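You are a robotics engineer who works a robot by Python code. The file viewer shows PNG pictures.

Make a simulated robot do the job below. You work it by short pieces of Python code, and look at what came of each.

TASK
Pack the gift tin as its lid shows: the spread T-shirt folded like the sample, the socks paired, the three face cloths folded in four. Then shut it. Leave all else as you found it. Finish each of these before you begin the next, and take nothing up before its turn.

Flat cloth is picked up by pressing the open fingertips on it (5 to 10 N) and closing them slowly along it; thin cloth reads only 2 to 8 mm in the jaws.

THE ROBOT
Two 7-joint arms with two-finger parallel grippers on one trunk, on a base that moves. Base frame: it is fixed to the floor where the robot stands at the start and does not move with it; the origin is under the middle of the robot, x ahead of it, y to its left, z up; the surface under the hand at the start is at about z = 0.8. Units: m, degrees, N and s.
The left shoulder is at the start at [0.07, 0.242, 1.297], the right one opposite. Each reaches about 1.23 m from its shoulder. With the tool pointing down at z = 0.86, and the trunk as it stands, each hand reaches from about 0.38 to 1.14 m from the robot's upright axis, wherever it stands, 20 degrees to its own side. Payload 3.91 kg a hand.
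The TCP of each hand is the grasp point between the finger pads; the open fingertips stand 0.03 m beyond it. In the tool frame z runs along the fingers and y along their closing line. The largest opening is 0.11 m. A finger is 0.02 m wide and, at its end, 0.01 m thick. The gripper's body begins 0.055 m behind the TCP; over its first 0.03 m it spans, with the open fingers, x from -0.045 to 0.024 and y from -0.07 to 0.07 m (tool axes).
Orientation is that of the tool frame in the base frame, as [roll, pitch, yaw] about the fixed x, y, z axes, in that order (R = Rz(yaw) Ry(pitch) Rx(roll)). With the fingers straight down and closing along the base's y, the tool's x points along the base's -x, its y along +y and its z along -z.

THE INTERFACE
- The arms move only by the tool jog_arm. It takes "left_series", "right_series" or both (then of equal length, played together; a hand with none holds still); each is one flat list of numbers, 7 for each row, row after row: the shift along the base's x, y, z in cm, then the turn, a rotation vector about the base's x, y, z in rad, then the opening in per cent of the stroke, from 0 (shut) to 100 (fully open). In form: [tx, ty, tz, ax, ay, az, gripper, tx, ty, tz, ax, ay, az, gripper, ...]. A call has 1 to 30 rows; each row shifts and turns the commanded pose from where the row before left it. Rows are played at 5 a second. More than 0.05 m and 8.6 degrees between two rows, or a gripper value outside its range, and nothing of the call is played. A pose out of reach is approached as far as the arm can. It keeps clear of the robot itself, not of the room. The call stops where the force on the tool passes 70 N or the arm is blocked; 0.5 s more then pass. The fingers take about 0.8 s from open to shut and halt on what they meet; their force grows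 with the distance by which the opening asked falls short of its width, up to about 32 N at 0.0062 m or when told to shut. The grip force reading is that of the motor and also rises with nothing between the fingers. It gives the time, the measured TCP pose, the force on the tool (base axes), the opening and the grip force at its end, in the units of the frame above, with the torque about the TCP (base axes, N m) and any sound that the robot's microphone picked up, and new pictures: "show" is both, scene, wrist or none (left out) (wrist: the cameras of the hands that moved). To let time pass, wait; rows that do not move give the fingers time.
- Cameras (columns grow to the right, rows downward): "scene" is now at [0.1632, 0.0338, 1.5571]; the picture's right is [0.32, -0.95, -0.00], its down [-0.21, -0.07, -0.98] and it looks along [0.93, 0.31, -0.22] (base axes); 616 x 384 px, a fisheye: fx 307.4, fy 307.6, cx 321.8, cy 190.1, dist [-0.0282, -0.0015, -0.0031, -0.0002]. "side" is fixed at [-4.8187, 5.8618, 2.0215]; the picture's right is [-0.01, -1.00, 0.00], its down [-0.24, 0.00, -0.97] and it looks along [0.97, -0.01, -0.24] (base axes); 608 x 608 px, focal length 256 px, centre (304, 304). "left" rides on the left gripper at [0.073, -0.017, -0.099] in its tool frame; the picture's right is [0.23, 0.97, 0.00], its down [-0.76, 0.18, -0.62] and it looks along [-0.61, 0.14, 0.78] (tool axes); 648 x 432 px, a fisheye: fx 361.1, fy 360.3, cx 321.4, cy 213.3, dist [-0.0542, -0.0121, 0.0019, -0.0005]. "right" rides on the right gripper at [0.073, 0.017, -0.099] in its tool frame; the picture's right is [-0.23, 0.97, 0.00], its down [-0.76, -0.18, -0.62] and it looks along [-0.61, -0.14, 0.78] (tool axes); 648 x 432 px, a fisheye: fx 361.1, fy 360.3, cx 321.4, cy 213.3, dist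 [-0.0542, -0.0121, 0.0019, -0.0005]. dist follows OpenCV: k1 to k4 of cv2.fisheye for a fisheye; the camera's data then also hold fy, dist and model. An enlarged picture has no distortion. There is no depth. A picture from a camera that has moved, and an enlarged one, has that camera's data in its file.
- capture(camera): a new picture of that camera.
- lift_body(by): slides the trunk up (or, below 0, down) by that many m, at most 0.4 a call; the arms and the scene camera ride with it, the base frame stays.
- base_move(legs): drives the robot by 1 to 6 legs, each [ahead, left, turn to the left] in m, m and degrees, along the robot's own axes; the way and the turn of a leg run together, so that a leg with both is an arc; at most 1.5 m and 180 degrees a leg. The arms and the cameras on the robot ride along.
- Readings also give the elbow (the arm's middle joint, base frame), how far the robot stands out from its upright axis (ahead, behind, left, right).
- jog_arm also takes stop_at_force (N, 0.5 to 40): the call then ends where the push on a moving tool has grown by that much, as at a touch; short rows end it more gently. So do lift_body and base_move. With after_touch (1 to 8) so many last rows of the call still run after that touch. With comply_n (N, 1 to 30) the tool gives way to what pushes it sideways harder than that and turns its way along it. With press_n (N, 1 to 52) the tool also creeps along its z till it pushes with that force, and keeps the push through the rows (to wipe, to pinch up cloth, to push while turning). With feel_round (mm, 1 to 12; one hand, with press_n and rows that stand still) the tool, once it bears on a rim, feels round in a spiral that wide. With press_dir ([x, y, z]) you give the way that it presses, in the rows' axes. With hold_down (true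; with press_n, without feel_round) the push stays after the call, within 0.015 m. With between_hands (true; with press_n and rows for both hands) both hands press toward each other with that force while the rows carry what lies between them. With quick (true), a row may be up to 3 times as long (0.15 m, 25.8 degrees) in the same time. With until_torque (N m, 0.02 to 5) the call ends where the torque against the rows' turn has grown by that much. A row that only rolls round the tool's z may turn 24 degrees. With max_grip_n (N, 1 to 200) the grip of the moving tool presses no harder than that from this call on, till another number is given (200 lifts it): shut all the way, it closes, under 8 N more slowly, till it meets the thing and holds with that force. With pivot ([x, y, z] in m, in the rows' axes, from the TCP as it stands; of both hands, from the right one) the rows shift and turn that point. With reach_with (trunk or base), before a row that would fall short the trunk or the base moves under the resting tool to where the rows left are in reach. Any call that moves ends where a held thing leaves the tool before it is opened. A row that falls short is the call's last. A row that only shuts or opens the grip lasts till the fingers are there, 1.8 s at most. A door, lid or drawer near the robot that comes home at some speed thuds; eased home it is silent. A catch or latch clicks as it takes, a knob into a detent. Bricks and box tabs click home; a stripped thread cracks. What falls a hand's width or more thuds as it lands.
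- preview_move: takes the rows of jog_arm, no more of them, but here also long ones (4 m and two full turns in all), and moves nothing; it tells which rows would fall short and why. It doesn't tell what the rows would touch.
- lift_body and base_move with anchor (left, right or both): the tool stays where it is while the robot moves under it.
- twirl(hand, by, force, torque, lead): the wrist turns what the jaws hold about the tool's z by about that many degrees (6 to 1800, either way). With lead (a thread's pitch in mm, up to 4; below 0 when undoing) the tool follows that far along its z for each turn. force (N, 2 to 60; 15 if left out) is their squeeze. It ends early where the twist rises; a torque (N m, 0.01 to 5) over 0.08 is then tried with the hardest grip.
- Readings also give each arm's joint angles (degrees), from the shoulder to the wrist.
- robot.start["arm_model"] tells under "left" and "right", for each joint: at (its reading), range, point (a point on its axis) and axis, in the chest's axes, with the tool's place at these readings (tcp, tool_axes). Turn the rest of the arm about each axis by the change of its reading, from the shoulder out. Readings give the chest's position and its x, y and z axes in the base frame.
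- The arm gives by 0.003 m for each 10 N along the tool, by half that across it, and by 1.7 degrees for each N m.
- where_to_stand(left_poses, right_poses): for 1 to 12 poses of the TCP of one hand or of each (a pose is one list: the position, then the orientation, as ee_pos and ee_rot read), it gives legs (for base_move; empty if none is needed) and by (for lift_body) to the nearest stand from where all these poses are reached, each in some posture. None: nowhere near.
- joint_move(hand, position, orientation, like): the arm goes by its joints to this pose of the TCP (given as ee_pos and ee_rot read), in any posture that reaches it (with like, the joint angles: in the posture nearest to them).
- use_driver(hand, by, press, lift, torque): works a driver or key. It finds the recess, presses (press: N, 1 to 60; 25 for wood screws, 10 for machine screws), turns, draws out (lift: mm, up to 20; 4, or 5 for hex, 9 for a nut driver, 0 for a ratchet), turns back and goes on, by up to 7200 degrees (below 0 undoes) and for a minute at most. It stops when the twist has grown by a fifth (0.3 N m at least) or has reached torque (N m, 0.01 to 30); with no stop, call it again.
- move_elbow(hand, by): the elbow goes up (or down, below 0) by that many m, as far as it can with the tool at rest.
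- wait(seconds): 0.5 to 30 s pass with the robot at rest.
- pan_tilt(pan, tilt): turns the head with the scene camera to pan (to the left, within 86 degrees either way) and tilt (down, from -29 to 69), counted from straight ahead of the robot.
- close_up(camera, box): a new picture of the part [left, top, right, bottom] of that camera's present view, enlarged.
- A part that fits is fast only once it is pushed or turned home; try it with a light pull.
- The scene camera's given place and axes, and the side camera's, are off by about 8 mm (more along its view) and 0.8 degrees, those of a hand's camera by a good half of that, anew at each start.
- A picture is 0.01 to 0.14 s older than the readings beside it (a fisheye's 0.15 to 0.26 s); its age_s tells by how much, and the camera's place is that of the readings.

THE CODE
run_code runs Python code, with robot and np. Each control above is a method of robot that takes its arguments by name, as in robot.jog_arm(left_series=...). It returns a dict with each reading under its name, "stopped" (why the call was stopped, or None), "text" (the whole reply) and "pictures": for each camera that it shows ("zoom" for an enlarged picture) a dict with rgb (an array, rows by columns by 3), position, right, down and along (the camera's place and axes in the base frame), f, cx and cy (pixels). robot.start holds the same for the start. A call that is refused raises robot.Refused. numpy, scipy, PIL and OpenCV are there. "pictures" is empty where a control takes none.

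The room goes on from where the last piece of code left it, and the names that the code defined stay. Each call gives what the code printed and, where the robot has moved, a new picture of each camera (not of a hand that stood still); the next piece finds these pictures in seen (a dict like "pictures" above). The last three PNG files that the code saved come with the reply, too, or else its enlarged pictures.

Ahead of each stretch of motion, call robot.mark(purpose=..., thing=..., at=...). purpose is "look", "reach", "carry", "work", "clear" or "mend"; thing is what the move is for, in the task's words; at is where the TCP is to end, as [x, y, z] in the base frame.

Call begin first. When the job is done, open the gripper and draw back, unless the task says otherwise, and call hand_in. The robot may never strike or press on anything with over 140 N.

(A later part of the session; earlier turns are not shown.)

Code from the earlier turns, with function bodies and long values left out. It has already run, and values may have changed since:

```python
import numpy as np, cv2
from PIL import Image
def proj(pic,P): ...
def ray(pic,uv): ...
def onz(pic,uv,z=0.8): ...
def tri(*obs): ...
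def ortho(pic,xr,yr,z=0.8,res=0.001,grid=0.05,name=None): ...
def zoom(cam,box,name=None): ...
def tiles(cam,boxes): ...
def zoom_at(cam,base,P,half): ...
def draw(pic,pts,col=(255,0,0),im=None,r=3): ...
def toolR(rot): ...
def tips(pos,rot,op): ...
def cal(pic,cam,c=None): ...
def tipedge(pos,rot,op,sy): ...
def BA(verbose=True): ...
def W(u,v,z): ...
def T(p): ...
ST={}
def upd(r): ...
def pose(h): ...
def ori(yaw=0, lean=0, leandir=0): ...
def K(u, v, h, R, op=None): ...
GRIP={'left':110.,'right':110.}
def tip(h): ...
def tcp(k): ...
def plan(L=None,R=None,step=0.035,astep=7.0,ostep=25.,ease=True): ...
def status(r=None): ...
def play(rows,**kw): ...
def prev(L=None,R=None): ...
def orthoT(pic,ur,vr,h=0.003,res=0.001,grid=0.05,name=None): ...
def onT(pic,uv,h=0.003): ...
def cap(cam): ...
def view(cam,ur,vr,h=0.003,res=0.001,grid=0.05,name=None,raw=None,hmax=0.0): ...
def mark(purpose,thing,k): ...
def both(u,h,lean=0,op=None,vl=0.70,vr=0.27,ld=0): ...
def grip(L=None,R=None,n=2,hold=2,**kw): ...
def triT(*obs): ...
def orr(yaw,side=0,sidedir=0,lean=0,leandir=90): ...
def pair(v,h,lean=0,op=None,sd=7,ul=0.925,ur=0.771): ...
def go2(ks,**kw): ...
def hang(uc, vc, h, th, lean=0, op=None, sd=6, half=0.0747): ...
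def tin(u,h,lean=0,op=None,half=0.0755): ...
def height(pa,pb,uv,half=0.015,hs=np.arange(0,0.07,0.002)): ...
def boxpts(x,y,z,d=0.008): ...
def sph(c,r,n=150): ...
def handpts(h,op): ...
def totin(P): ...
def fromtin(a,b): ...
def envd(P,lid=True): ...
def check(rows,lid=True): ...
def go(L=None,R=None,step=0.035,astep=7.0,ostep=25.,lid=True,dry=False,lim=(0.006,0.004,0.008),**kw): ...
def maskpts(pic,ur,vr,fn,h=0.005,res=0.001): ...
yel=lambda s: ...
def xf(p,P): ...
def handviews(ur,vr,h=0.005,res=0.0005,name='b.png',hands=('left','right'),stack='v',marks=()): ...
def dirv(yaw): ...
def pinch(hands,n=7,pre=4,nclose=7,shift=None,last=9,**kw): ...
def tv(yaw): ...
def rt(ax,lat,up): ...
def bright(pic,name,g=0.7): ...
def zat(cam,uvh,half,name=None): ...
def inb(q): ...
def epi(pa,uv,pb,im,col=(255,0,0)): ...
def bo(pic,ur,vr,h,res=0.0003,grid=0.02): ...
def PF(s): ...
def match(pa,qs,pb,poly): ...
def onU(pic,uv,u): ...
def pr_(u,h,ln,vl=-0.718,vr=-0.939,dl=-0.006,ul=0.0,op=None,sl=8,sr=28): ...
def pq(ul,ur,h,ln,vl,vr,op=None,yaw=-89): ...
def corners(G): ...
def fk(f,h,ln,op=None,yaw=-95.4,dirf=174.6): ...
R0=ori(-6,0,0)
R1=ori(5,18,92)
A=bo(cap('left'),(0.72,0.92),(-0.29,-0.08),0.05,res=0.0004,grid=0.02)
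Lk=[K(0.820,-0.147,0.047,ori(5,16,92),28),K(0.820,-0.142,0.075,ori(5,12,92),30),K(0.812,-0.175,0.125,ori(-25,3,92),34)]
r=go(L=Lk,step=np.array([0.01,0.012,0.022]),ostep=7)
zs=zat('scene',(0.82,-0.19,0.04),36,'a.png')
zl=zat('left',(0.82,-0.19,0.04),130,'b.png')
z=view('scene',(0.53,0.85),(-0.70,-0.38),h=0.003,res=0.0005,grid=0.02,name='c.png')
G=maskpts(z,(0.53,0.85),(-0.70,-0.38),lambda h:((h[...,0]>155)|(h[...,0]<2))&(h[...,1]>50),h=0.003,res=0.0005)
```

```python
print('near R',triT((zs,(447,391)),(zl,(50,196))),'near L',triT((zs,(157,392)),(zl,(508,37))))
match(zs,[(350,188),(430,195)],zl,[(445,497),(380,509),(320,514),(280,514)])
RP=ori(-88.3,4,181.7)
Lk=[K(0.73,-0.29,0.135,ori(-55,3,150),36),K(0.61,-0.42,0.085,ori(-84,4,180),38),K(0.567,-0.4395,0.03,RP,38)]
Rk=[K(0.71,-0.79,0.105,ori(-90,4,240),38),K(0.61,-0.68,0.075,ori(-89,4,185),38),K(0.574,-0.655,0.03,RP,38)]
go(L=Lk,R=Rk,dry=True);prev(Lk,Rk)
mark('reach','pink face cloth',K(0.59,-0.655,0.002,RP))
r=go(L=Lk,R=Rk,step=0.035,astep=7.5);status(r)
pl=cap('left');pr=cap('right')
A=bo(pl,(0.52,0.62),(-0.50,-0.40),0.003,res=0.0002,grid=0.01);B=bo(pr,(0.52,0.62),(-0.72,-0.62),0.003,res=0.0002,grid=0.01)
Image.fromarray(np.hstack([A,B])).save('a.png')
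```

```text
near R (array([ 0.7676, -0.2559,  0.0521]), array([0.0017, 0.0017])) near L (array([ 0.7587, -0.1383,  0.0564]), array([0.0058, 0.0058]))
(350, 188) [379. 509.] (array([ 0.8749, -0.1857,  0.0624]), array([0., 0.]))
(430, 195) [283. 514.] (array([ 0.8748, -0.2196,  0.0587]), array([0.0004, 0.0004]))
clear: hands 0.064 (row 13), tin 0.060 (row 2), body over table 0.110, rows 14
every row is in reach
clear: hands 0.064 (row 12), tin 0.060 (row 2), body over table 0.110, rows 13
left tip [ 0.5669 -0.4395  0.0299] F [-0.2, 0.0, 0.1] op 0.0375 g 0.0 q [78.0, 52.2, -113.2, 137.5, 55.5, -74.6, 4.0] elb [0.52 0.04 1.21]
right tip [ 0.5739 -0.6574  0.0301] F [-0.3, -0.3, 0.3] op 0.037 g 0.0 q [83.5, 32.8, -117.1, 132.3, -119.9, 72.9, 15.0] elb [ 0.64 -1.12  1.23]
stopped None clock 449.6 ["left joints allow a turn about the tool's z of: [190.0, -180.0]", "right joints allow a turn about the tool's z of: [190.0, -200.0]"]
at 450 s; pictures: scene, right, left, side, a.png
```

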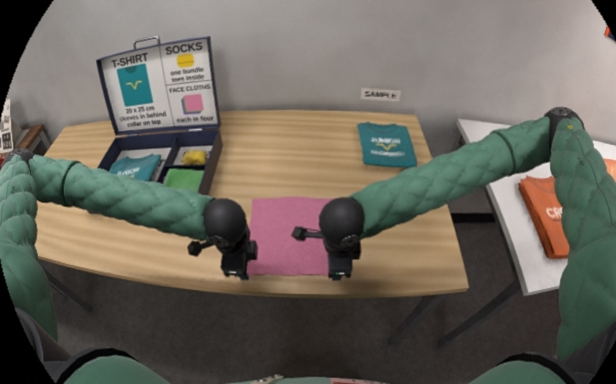

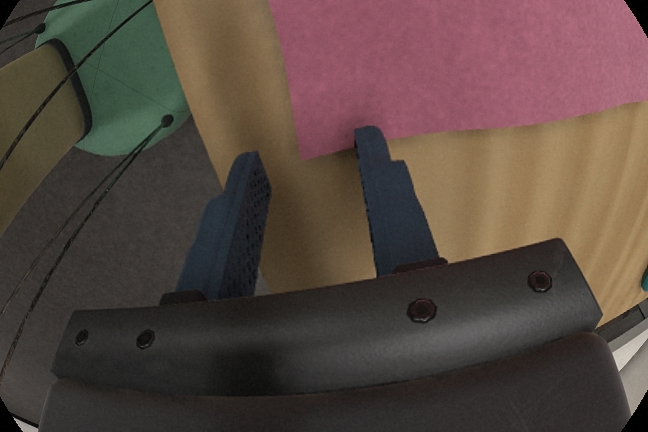

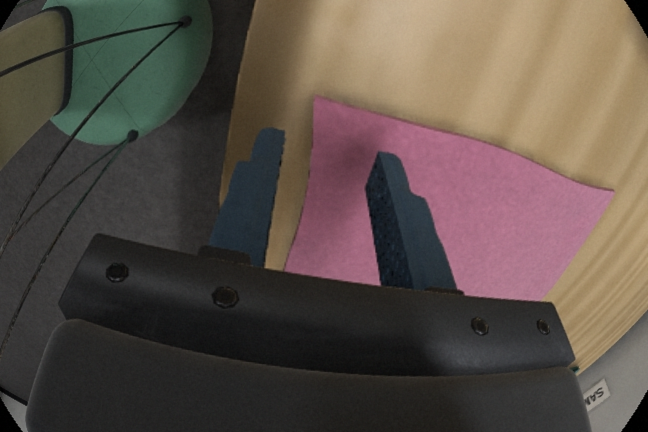

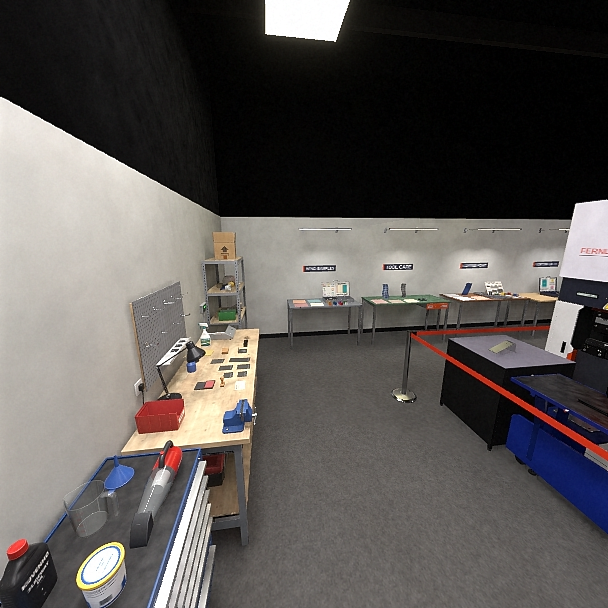

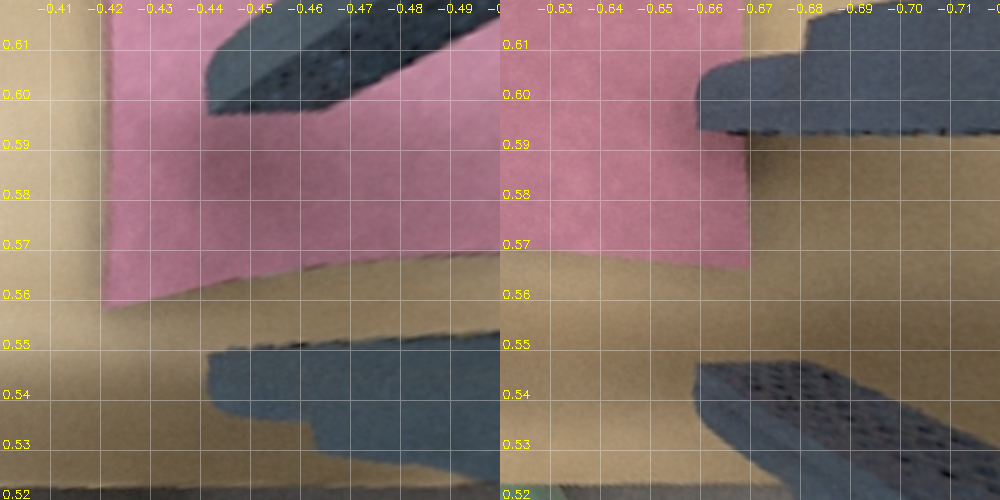

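```python
GRIP['left']=37.5;GRIP['right']=37.0
r=go(L=[K(0.566,-0.4385,0.008,RP)],R=[K(0.5725,-0.653,0.008,RP)],step=0.015)
d=W(np.cos(np.radians(1.7)),np.sin(np.radians(1.7)),0)
r=pinch(['left','right'],n=7,shift=d*0.0165,max_grip_n=25,press_dir=[0,0,-1])
PL,PR=np.array([0.562,-0.4385]),np.array([0.568,-0.653]);NL,NR=np.array([0.811,-0.4335]),np.array([0.820,-0.6475])
def fp(f,h,ln,op=None): return fk(f,h,ln,op,yaw=-88.3,dirf=1.7)
if min(ST['left_opening'],ST['right_opening'])>0.0015:
    ks=[fp(0.14,0.031,-8),fp(0.33,0.084,-8),fp(0.52,0.129,3),fp(0.76,0.070,20),fp(0.965,0.020,32)]
    go2(ks,dry=True)
    mark('work','pink face cloth',ks[-1][1])
    r=go2(ks,step=0.017);status(r)
zs=zat('scene',(0.75,-0.545,0.01),62,'a.png')
zl=zat('left',(0.80,-0.43,0.01),110,'b.png')
zr=zat('right',(0.81,-0.65,0.01),110,'c.png')
```

```text
clear: hands 0.063 (row 3), tin 0.179 (row 3), body over table 0.088, rows 4
left tip [ 0.5825 -0.4389  0.0032] F [-2.3, -1.5, 11.4] op 0.0053 g 24.9 q [76.1, 51.5, -113.4, 134.1, 54.0, -72.7, 1.7] elb [0.52 0.03 1.2 ]
right tip [ 0.5891 -0.6511  0.0027] F [-1.0, 1.2, 9.3] op 0.0042 g 14.9 q [81.4, 32.0, -117.5, 129.0, -122.1, 71.6, 13.1] elb [ 0.64 -1.11  1.21]
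stopped None clock 453.6 ["left joints allow a turn about the tool's z of: [190.0, -210.0]", "right joints allow a turn about the tool's z of: [200.0, -200.0]"]
clear: hands 0.062 (row 0), tin 0.085 (row 10), body over table 0.056, rows 11
clear: hands 0.062 (row 0), tin 0.085 (row 20), body over table 0.056, rows 21
left tip [ 0.8022 -0.4328  0.0157] F [0.3, -1.9, 0.1] op 0.0025 g 32.1 q [79.2, 37.3, -105.0, 89.8, 106.7, -87.2, -38.6] elb [ 0.61 -0.07  1.2 ]
right tip [ 0.811  -0.6485  0.0167] F [-0.7, 1.9, 0.4] op 0.0027 g 31.7 q [80.4, 24.0, -106.8, 84.4, -70.0, 85.3, -34.5] elb [ 0.67 -1.04  1.2 ]
stopped None clock 458.3 ["left joints allow a turn about the tool's z of: [130.0, -220.0]", "right joints allow a turn about the tool's z of: [220.0, -130.0]"]
at 458 s; pictures: scene, right, left, side, a.png, b.png, c.png
```

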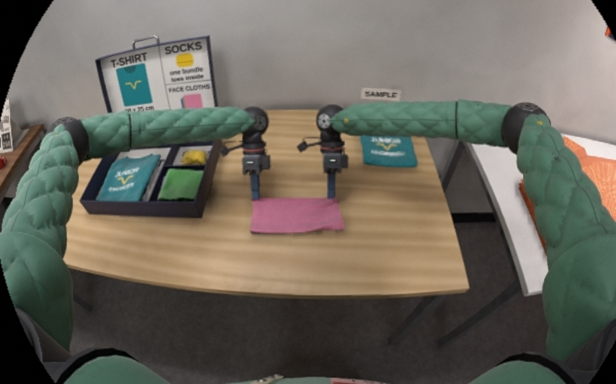

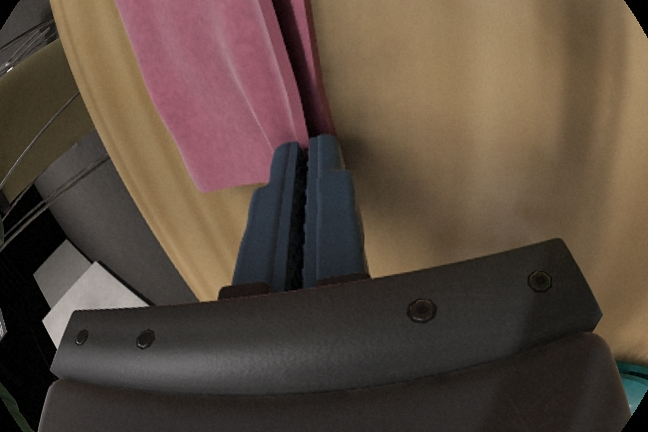

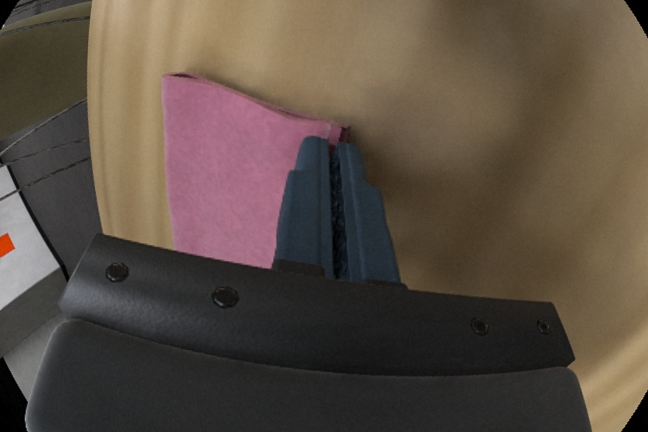

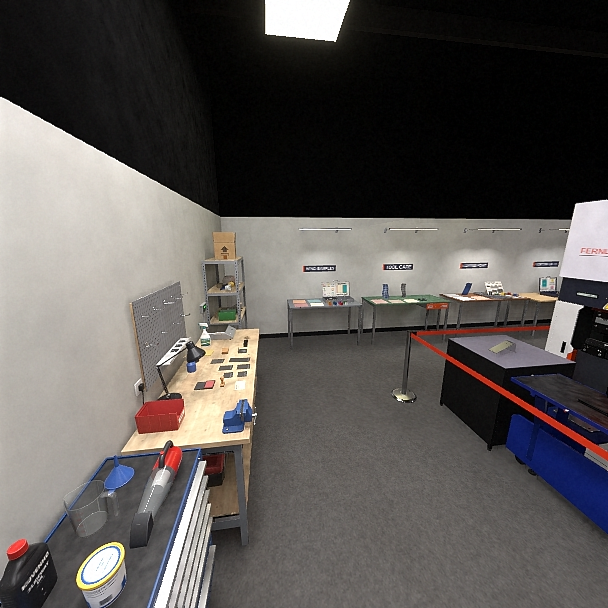

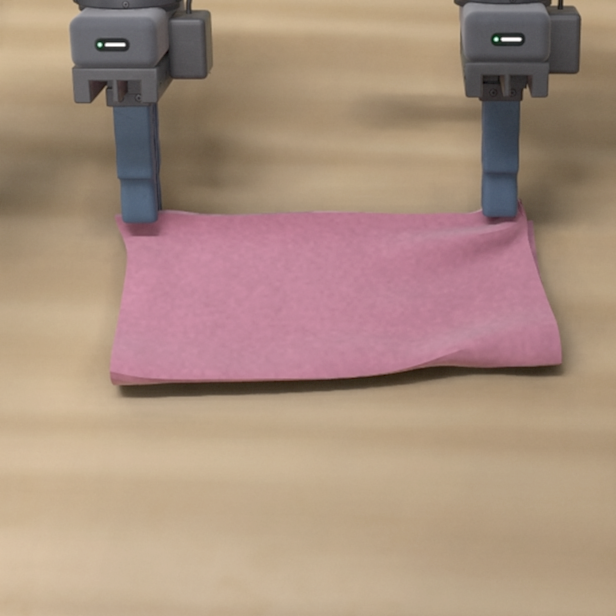

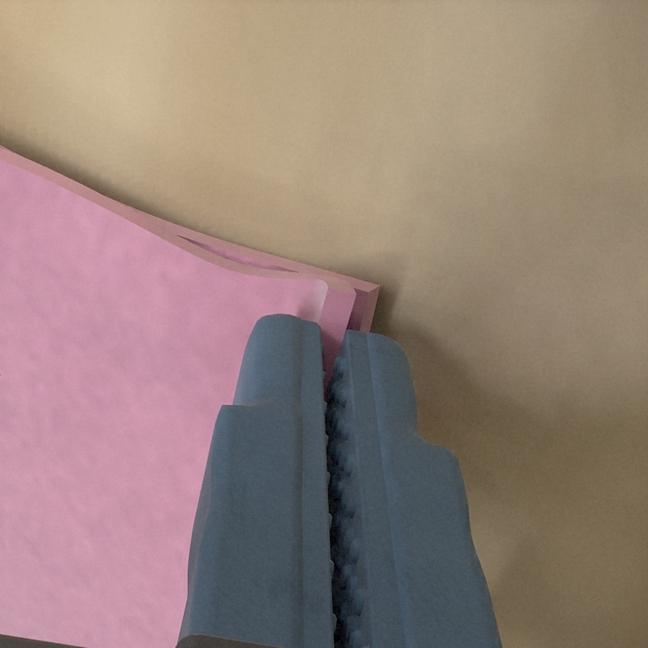

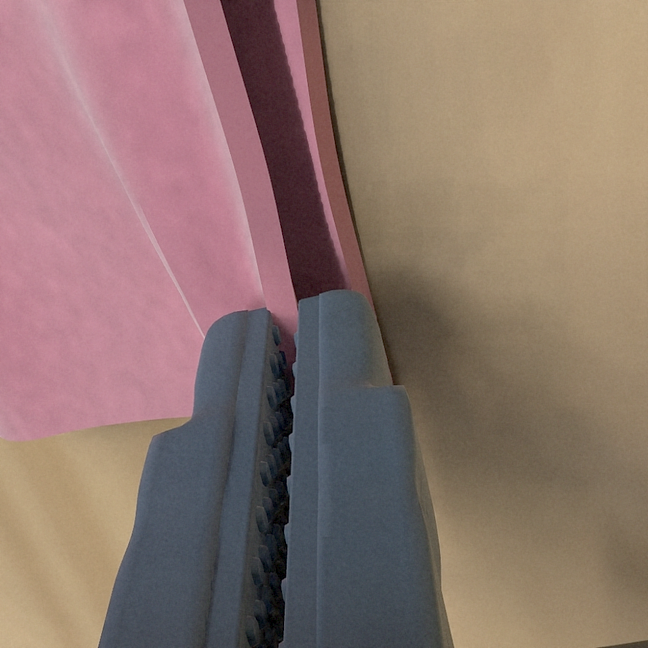

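```python
pl=cap('left');pr=cap('right')
print('bottom L',onT(zl,(370,292),0.003),'top L',onT(zl,(342,290),0.019))
print('bottom R edge',onT(zr,(347,285),0.003),onT(zr,(312,120),0.003),'top R',onT(zr,(280,290),0.02),onT(zr,(235,120),0.02))
print('apex',onT(pl,(164,76),0.009),onT(pr,(202,190),0.009))
zl2=zat('left',(0.72,-0.425,0.01),100,'a.png')
zs=zat('scene',(0.74,-0.63,0.01),30,'b.png')
zs2=zat('scene',(0.74,-0.46,0.01),30,'c.png')
```

```text
bottom L [[ 0.80183289 -0.41960509  0.003     ]] top L [[ 0.80373291 -0.41384326  0.019     ]]
bottom R edge [[ 0.81185803 -0.64193775  0.003     ]] [[ 0.81218329 -0.61619922  0.003     ]] top R [[ 0.81284779 -0.63330251  0.02      ]] [[ 0.81311068 -0.60966303  0.02      ]]
apex [[ 0.68031422 -0.43640042  0.009     ]] [[ 0.7068688  -0.68721593  0.009     ]]
at 458 s; pictures: a.png, b.png, c.png
```

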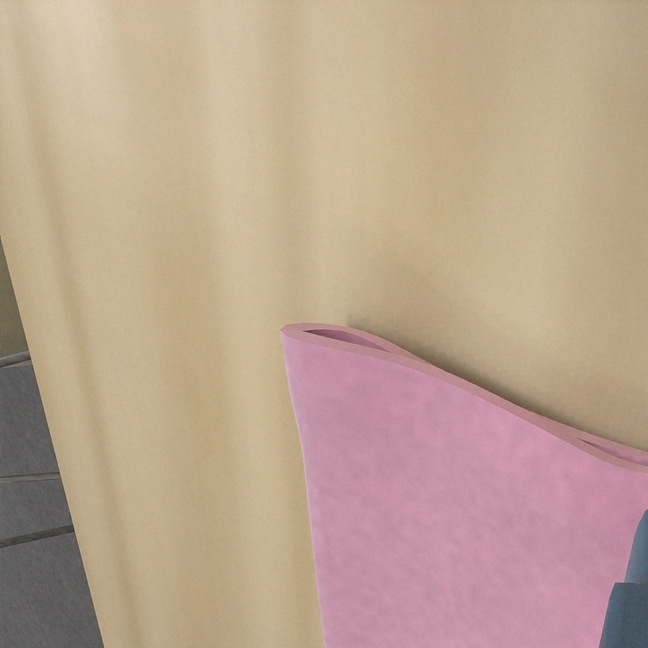

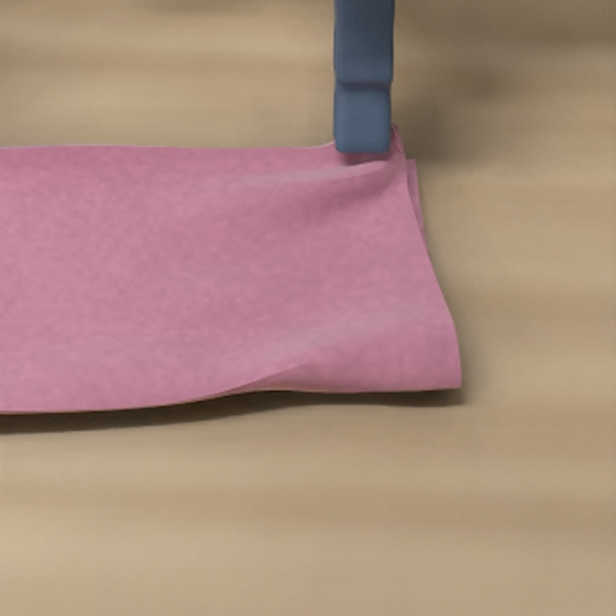

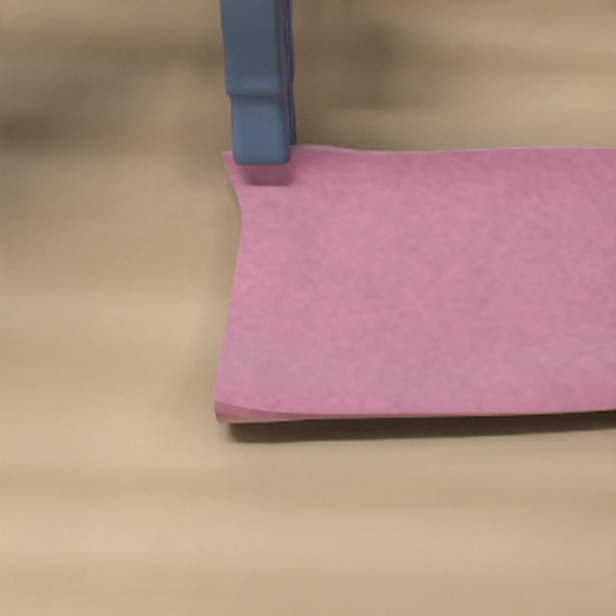

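```python
zr2=zat('right',(0.72,-0.675,0.01),100,'a.png')
print('apex R',triT((zs,(460,386)),(pr,(202,190))))
print('apex L',triT((zs2,(216,412)),(zl2,(282,332))))
print('bottom R corner',onT(zs,(415,160),0.003))
```

```text
apex R (array([ 0.7089, -0.6842,  0.0099]), array([0.0016, 0.0016]))
apex L (array([ 0.6883, -0.433 ,  0.0163]), array([0.0002, 0.0002]))
bottom R corner [[ 0.81743947 -0.67022723  0.003     ]]
at 458 s; pictures: a.png
```

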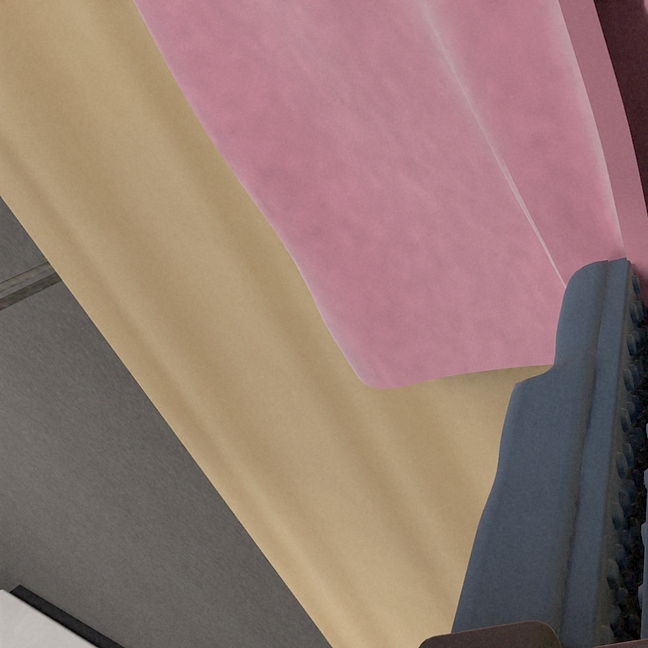

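```python
NL,NR=np.array([0.802,-0.4365]),np.array([0.8135,-0.6495]);PL,PR=NL-[0.251,0.007],NR-[0.251,0.007]
ks=[fp(0.78,0.060,20),fp(0.545,0.108,3)]
mark('mend','pink face cloth',ks[-1][1])
r=go2(ks,step=0.018);status(r)
zs=zat('scene',(0.72,-0.545,0.06),62,'a.png')
handviews((0.64,0.86),(-0.71,-0.38),h=0.003,res=0.0006,name='b.png',stack='h')
zl=zat('left',tip('left')+[0,0.01,0],90,'c.png')
```

```text
clear: hands 0.061 (row 6), tin 0.087 (row 0), body over table 0.060, rows 10
left tip [ 0.6885 -0.4398  0.1083] F [-0.2, -0.1, 0.3] op 0.0025 g 31.9 q [86.5, 50.1, -105.9, 125.1, 79.8, -76.8, -12.1] elb [0.54 0.02 1.26]
right tip [ 0.6992 -0.6525  0.1075] F [-0.1, 0.4, 0.2] op 0.0029 g 32.0 q [90.6, 33.5, -109.9, 119.5, -96.4, 73.3, -5.2] elb [ 0.64 -1.13  1.29]
stopped None clock 460.7 ["left joints allow a turn about the tool's z of: [160.0, -180.0]", "right joints allow a turn about the tool's z of: [180.0, -160.0]"]
at 462 s; pictures: scene, right, left, side, a.png, b.png, c.png
```

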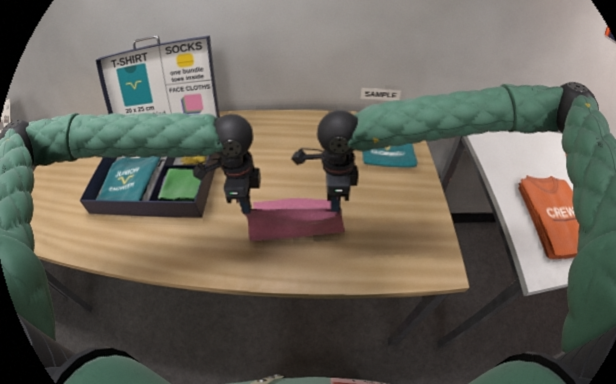

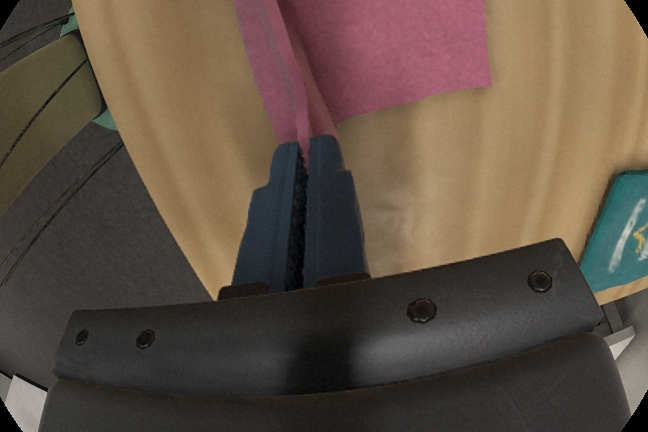

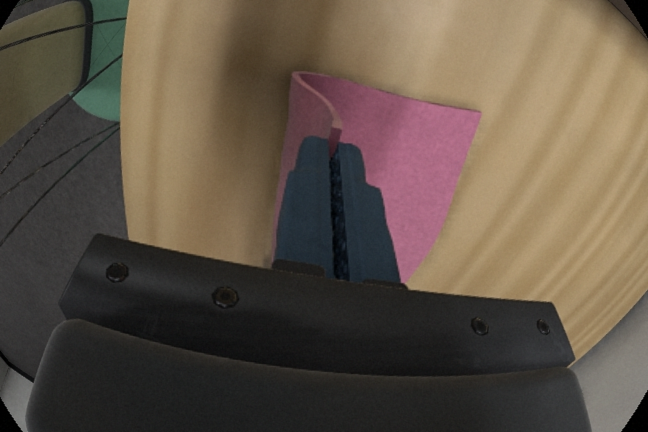

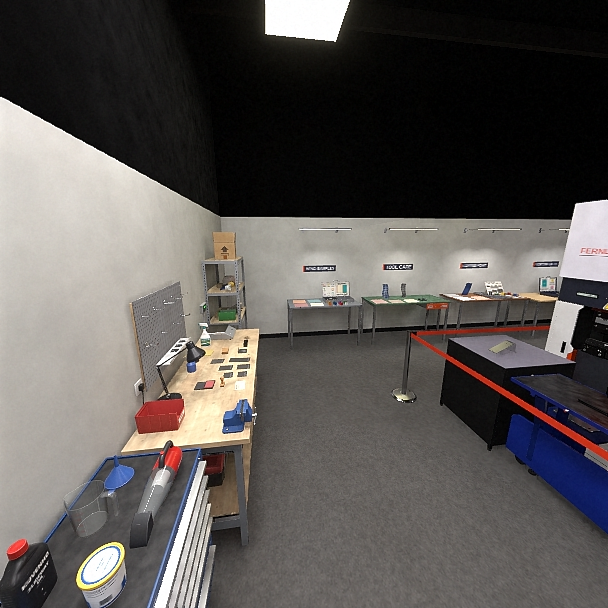

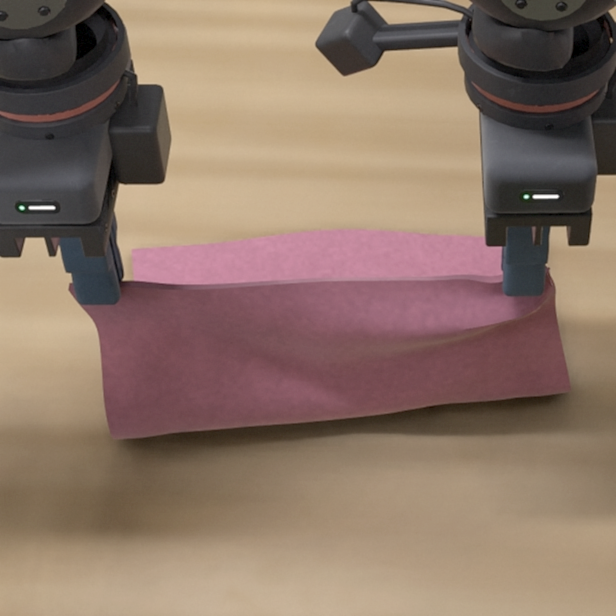

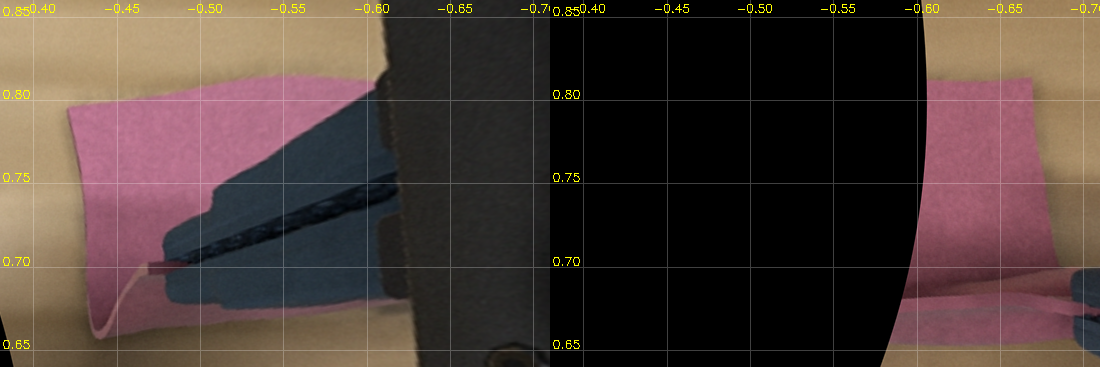

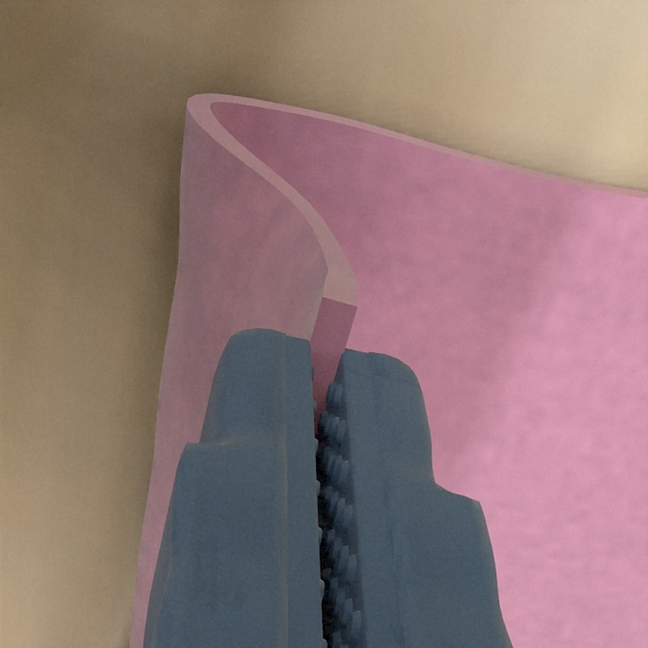

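```python
zs=zat('scene',(0.70,-0.65,0.07),26,'a.png')
zr=zat('right',tip('right')+[0,0.0,-0.02],110,'b.png')
pl=cap('left');pr=cap('right')
print(onT(pl,(481,112),0.003),onT(pr,(490,86),0.003))
zs2=zat('scene',(0.69,-0.45,0.07),26,'c.png')
print(triT((zs2,(0,0)),(zl,(342,300))) if False else '')
```

```text
[[ 0.79546605 -0.42002431  0.003     ]] [[ 0.81266994 -0.66903135  0.003     ]]
at 462 s; pictures: a.png, b.png, c.png
```

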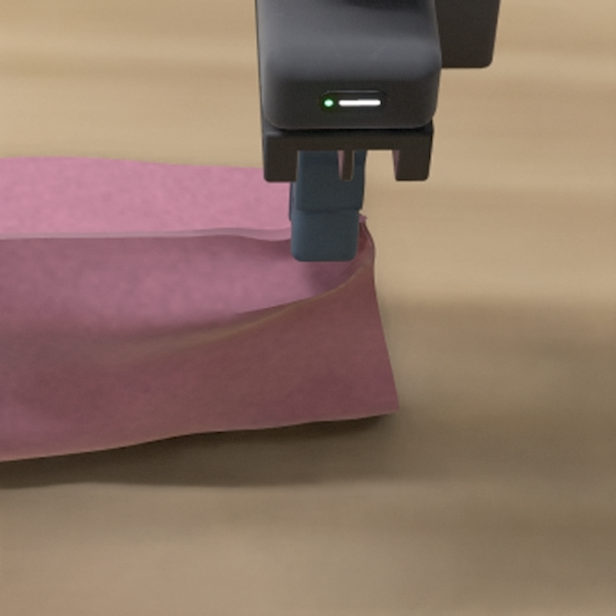

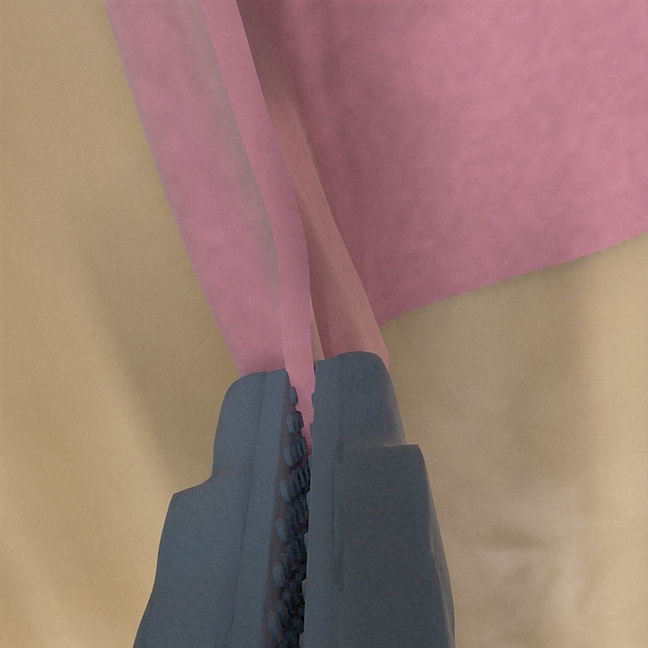

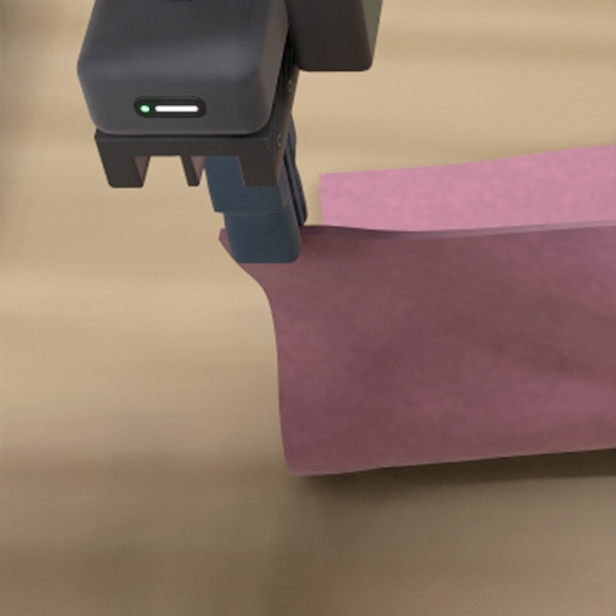

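```python
def pp(ul,ur,h,ln,vl,vr): 
    Rr=ori(-85.5,ln,4.5);return (K(ul,vl,h,Rr),K(ur,vr,h,Rr))
ks=[pp(0.730,0.741,0.060,20,-0.440,-0.652),pp(0.780,0.792,0.0135,32,-0.4385,-0.651)]
mark('work','pink face cloth',ks[-1][1])
r=go2(ks,step=0.016);status(r)
zs=zat('scene',(0.74,-0.545,0.01),62,'a.png')
zl=zat('left',(0.76,-0.43,0.01),150,'b.png')
zr=zat('right',(0.78,-0.65,0.01),150,'c.png')
```

```text
clear: hands 0.060 (row 1), tin 0.082 (row 9), body over table 0.050, rows 10
left tip [ 0.7796 -0.4381  0.0133] F [-0.3, -1.0, 0.8] op 0.0025 g 32.0 q [78.7, 38.7, -105.1, 93.1, 106.5, -85.2, -34.6] elb [ 0.61 -0.06  1.2 ]
right tip [ 0.7916 -0.651   0.0136] F [-0.9, 0.2, -0.1] op 0.0029 g 31.7 q [80.8, 24.5, -108.0, 87.2, -71.0, 84.6, -35.4] elb [ 0.67 -1.05  1.2 ]
stopped None clock 464.2 ["left joints allow a turn about the tool's z of: [130.0, -220.0]", "right joints allow a turn about the tool's z of: [220.0, -130.0]"]
at 464 s; pictures: scene, right, left, side, a.png, b.png, c.png
```

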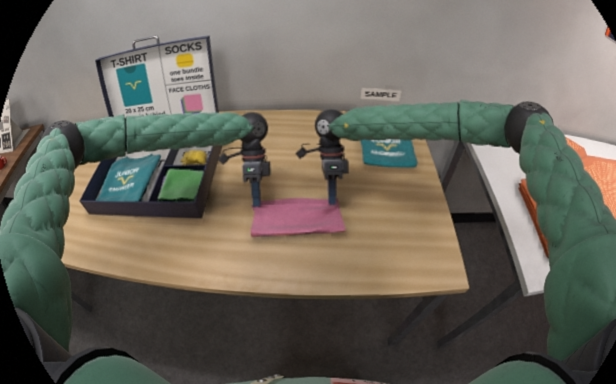

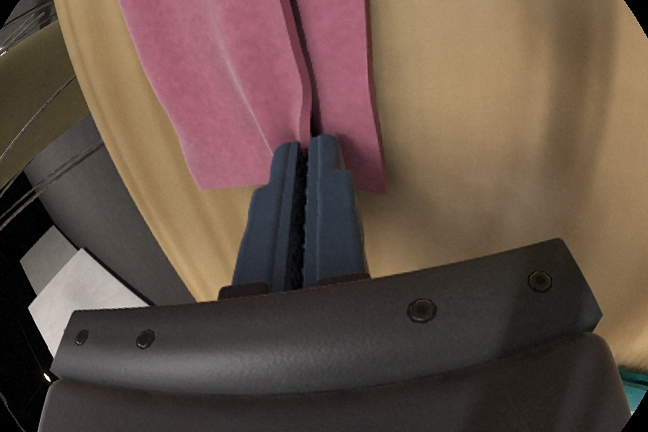

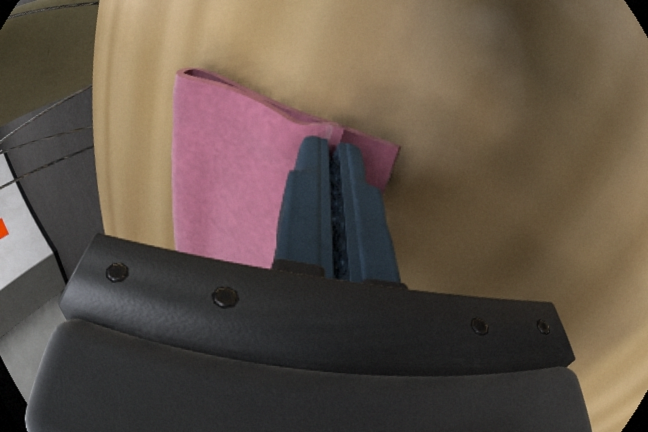

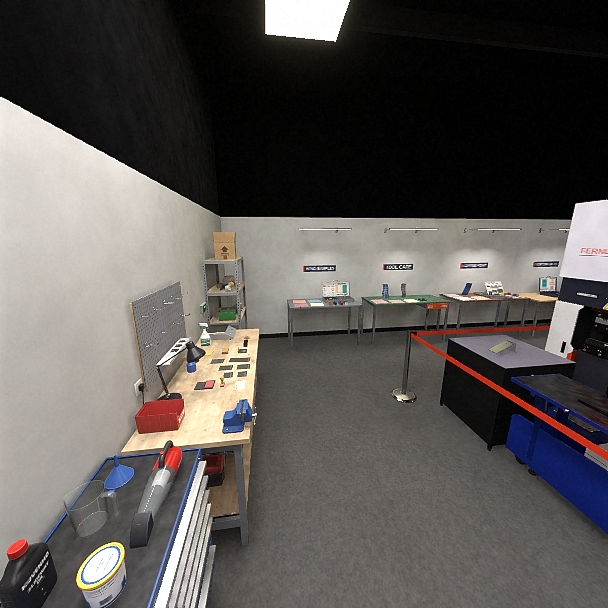

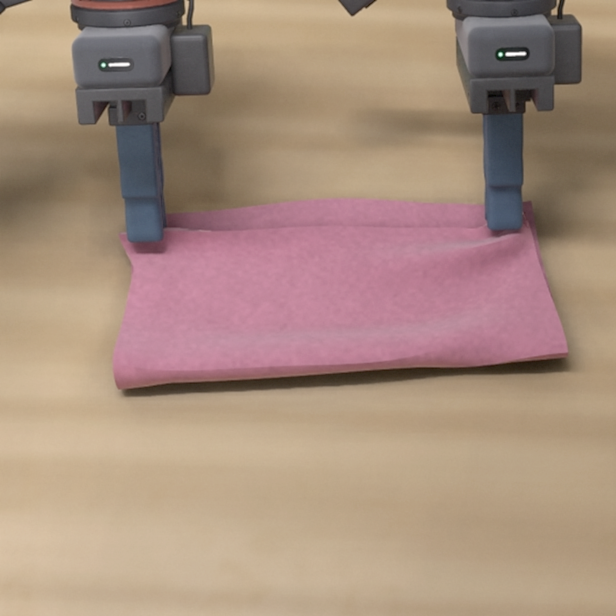

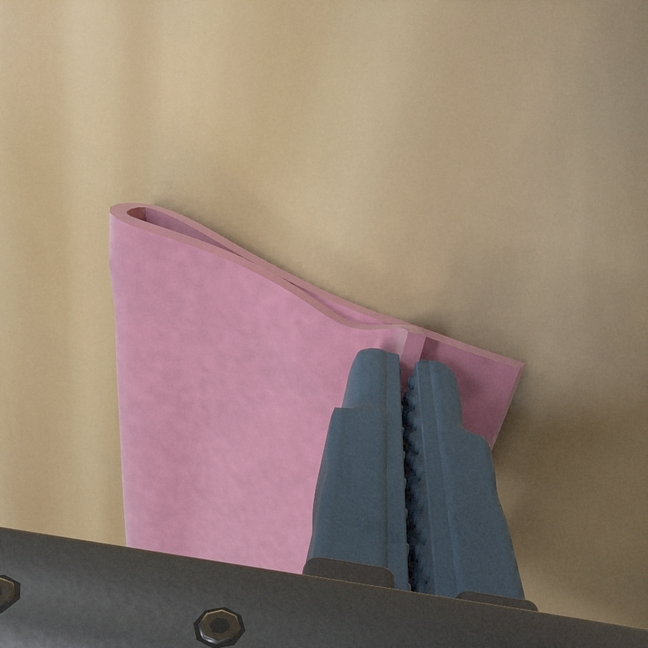

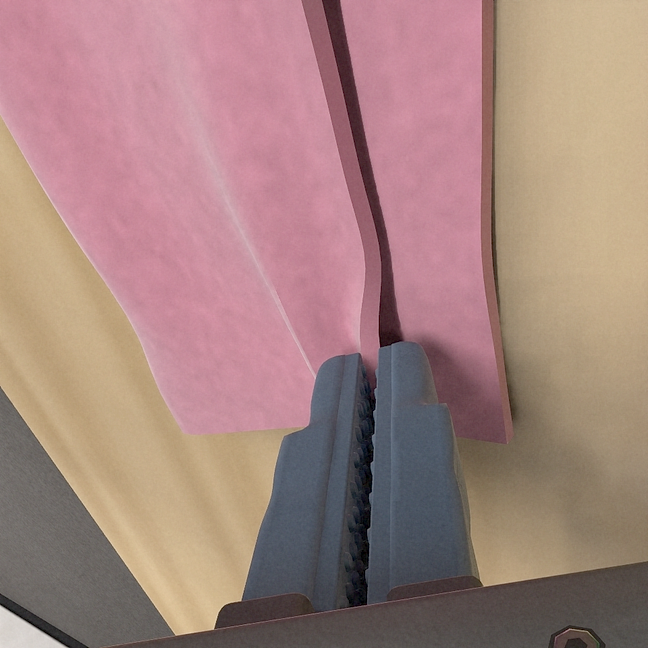

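```python
bl=onT(zl,(519,364),0.003)[0];br=onT(zr,(506,442),0.003)[0]
al=triT((zs,(115,378)),(zl,(111,211)));ar=triT((zs,(567,354)),(zr,(186,433)))
print(bl,br,al,ar)
for b,a in((bl,al[0]),(br,ar[0])):
    lb=np.hypot(*(b[:2]-a[:2]));print('bottom',lb.round(3),'top',(0.252-0.008-lb).round(3))
print('top edge R',onT(zr,(372,270),0.016),onT(zr,(330,80),0.012),'bottom edge',onT(zr,(482,80),0.003))
```

```text
[ 0.80212252 -0.41916886  0.003     ] [ 0.81745925 -0.66782205  0.003     ] (array([ 0.6799, -0.4356,  0.0143]), array([0.0001, 0.0001])) (array([ 0.7018, -0.686 ,  0.0132]), array([0.0001, 0.0001]))
bottom 0.123 top 0.121
bottom 0.117 top 0.127
top edge R [[ 0.79727652 -0.61980585  0.016     ]] [[ 0.79340722 -0.5883036   0.012     ]] bottom edge [[ 0.81728125 -0.59192454  0.003     ]]
at 464 s; pictures: none, as the robot has not moved
```

```python
r=go2([pp(0.787,0.796,0.0145,32,-0.438,-0.651)],step=0.005)
mark('clear','pink face cloth',K(0.72,-0.86,0.14,ori(-90,5,270)))
r=grip(L=14,R=14,n=2,hold=1)
Lk=[K(0.809,-0.436,0.045,ori(-83,28,4),22),K(0.795,-0.475,0.085,ori(-42,12,4),38),K(0.751,-0.552,0.06,ori(5,0,0),52)]
Rk=[K(0.818,-0.654,0.045,ori(-86,28,4),22),K(0.79,-0.77,0.11,ori(-88,14,330),30),K(0.72,-0.86,0.14,ori(-90,5,270),38)]
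mark('reach','pink face cloth',K(0.751,-0.552,0.003,ori(5,0,0)))
r=go(L=Lk,R=Rk,step=0.03,astep=7.5);status(r)
zs=view('scene',(0.65,0.86),(-0.72,-0.40),h=0.007,res=0.0005,grid=0.02,name='a.png',raw='c.png')
A=bo(cap('left'),(0.65,0.86),(-0.72,-0.40),0.007,res=0.0005,grid=0.02);Image.fromarray(A).save('b.png')
```

```text
clear: hands 0.061 (row 0), tin 0.082 (row 0), body over table 0.050, rows 3
clear: hands 0.064 (row 0), tin 0.093 (row 0), body over table 0.065, rows 16
left tip [ 0.7502 -0.5523  0.0605] F [-0.3, -0.1, -0.1] op 0.0513 g 0.1 q [85.8, 35.1, -109.0, 113.8, 77.5, -71.7, 86.5] elb [ 0.63 -0.09  1.25]
right tip [ 0.7202 -0.8603  0.1407] F [-0.1, -0.2, -0.1] op 0.0372 g 0.1 q [92.3, 59.4, -108.6, 124.5, -97.1, 71.0, -24.4] elb [ 0.48 -1.3   1.3 ]
stopped None clock 471.1 ["left joints allow a turn about the tool's z of: [260.0, -90.0]", "right joints allow a turn about the tool's z of: [190.0, -140.0]"]
at 471 s; pictures: scene, right, left, side, c.png, a.png, b.png
```

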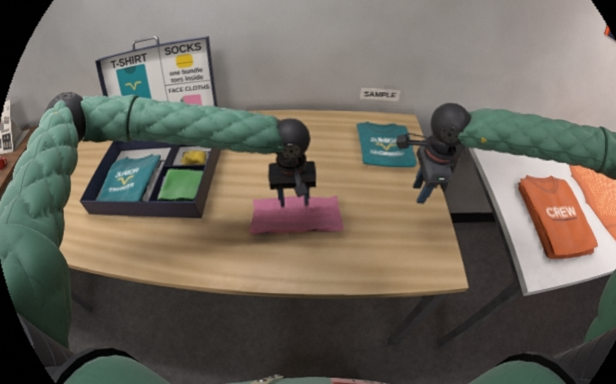

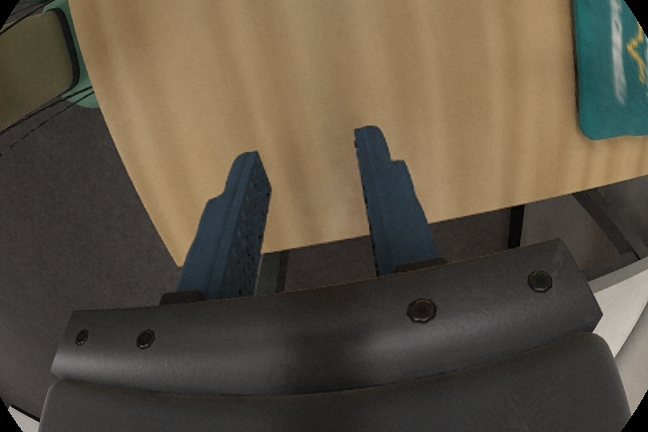

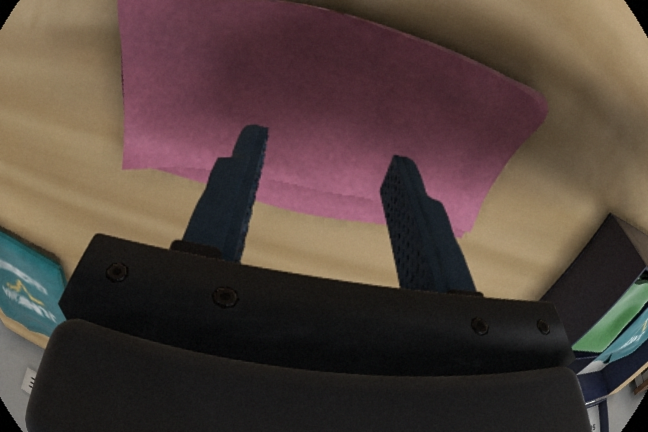

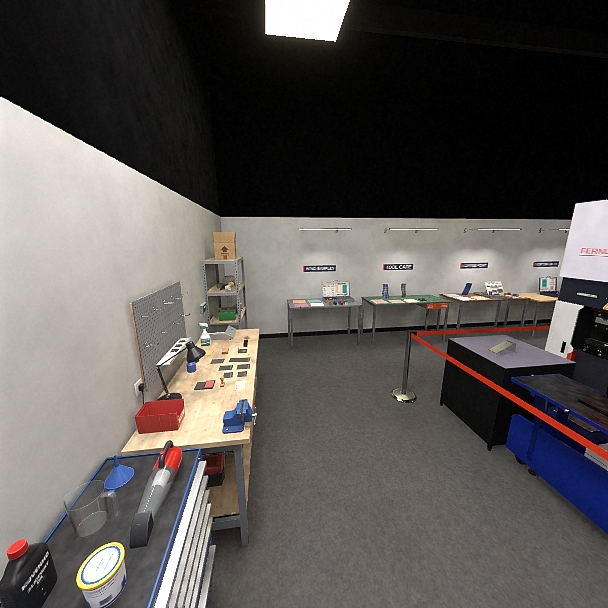

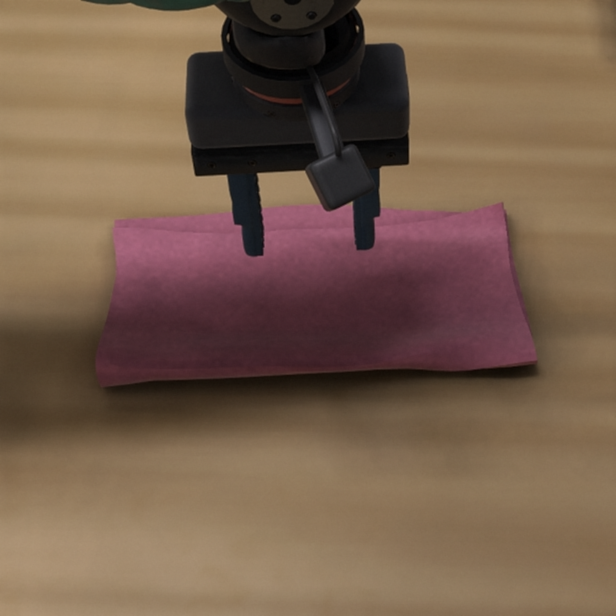

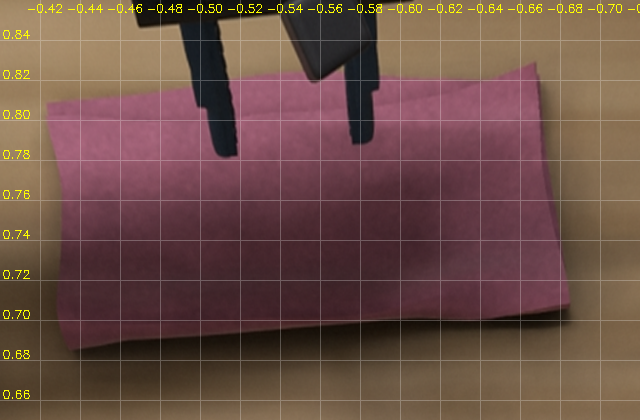

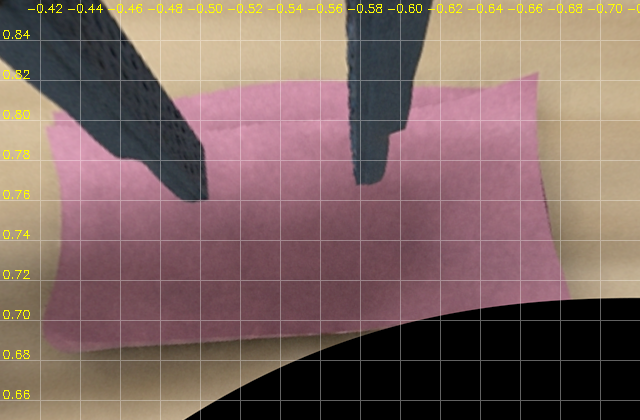

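```python
GRIP['left']=51.3
R0=ori(6,0,0)
r=go(L=[K(0.754,-0.5528,0.014,R0)],step=0.02)
r=pinch(['left'],n=8,nclose=9,last=12,max_grip_n=25)
zs=zat('scene',(0.75,-0.55,0.01),56,'a.png')
if ST['left_opening']>0.006:
    mark('carry','pink face cloth',K(0.82,-0.147,0.078,ori(1.8,18,92)))
    Lk=[K(0.756,-0.550,0.06,R0),K(0.772,-0.525,0.15,ori(5,0,0)),K(0.81,-0.41,0.175,ori(2,2,92)),K(0.819,-0.31,0.155,ori(1.8,8,92)),K(0.819,-0.235,0.118,ori(1.8,16,92))]
    r=go(L=Lk,step=np.array([0.015,0.025,0.03,0.028,0.018]));status(r)
    zs=zat('scene',(0.82,-0.25,0.08),45,'b.png')
    zl=zat('left',(0.82,-0.26,0.09),200,'c.png')
```

```text
clear: hands 0.166 (row 0), tin 0.212 (row 3), body over table 0.099, rows 4
left tip [ 0.7543 -0.5531  0.0052] F [1.0, -2.2, 8.6] op 0.0056 g 25.6 q [82.2, 33.6, -110.7, 110.2, 74.1, -69.2, 86.6] elb [ 0.63 -0.1   1.22]
right tip [ 0.7201 -0.8605  0.1407] F [0.2, -0.3, -0.2] op 0.0372 g 0.1 q [92.3, 59.4, -108.6, 124.4, -97.1, 71.0, -24.4] elb [ 0.48 -1.3   1.3 ]
stopped None clock 477.4 ["left joints allow a turn about the tool's z of: [260.0, -90.0]"]
at 477 s; pictures: scene, left, side, a.png
```

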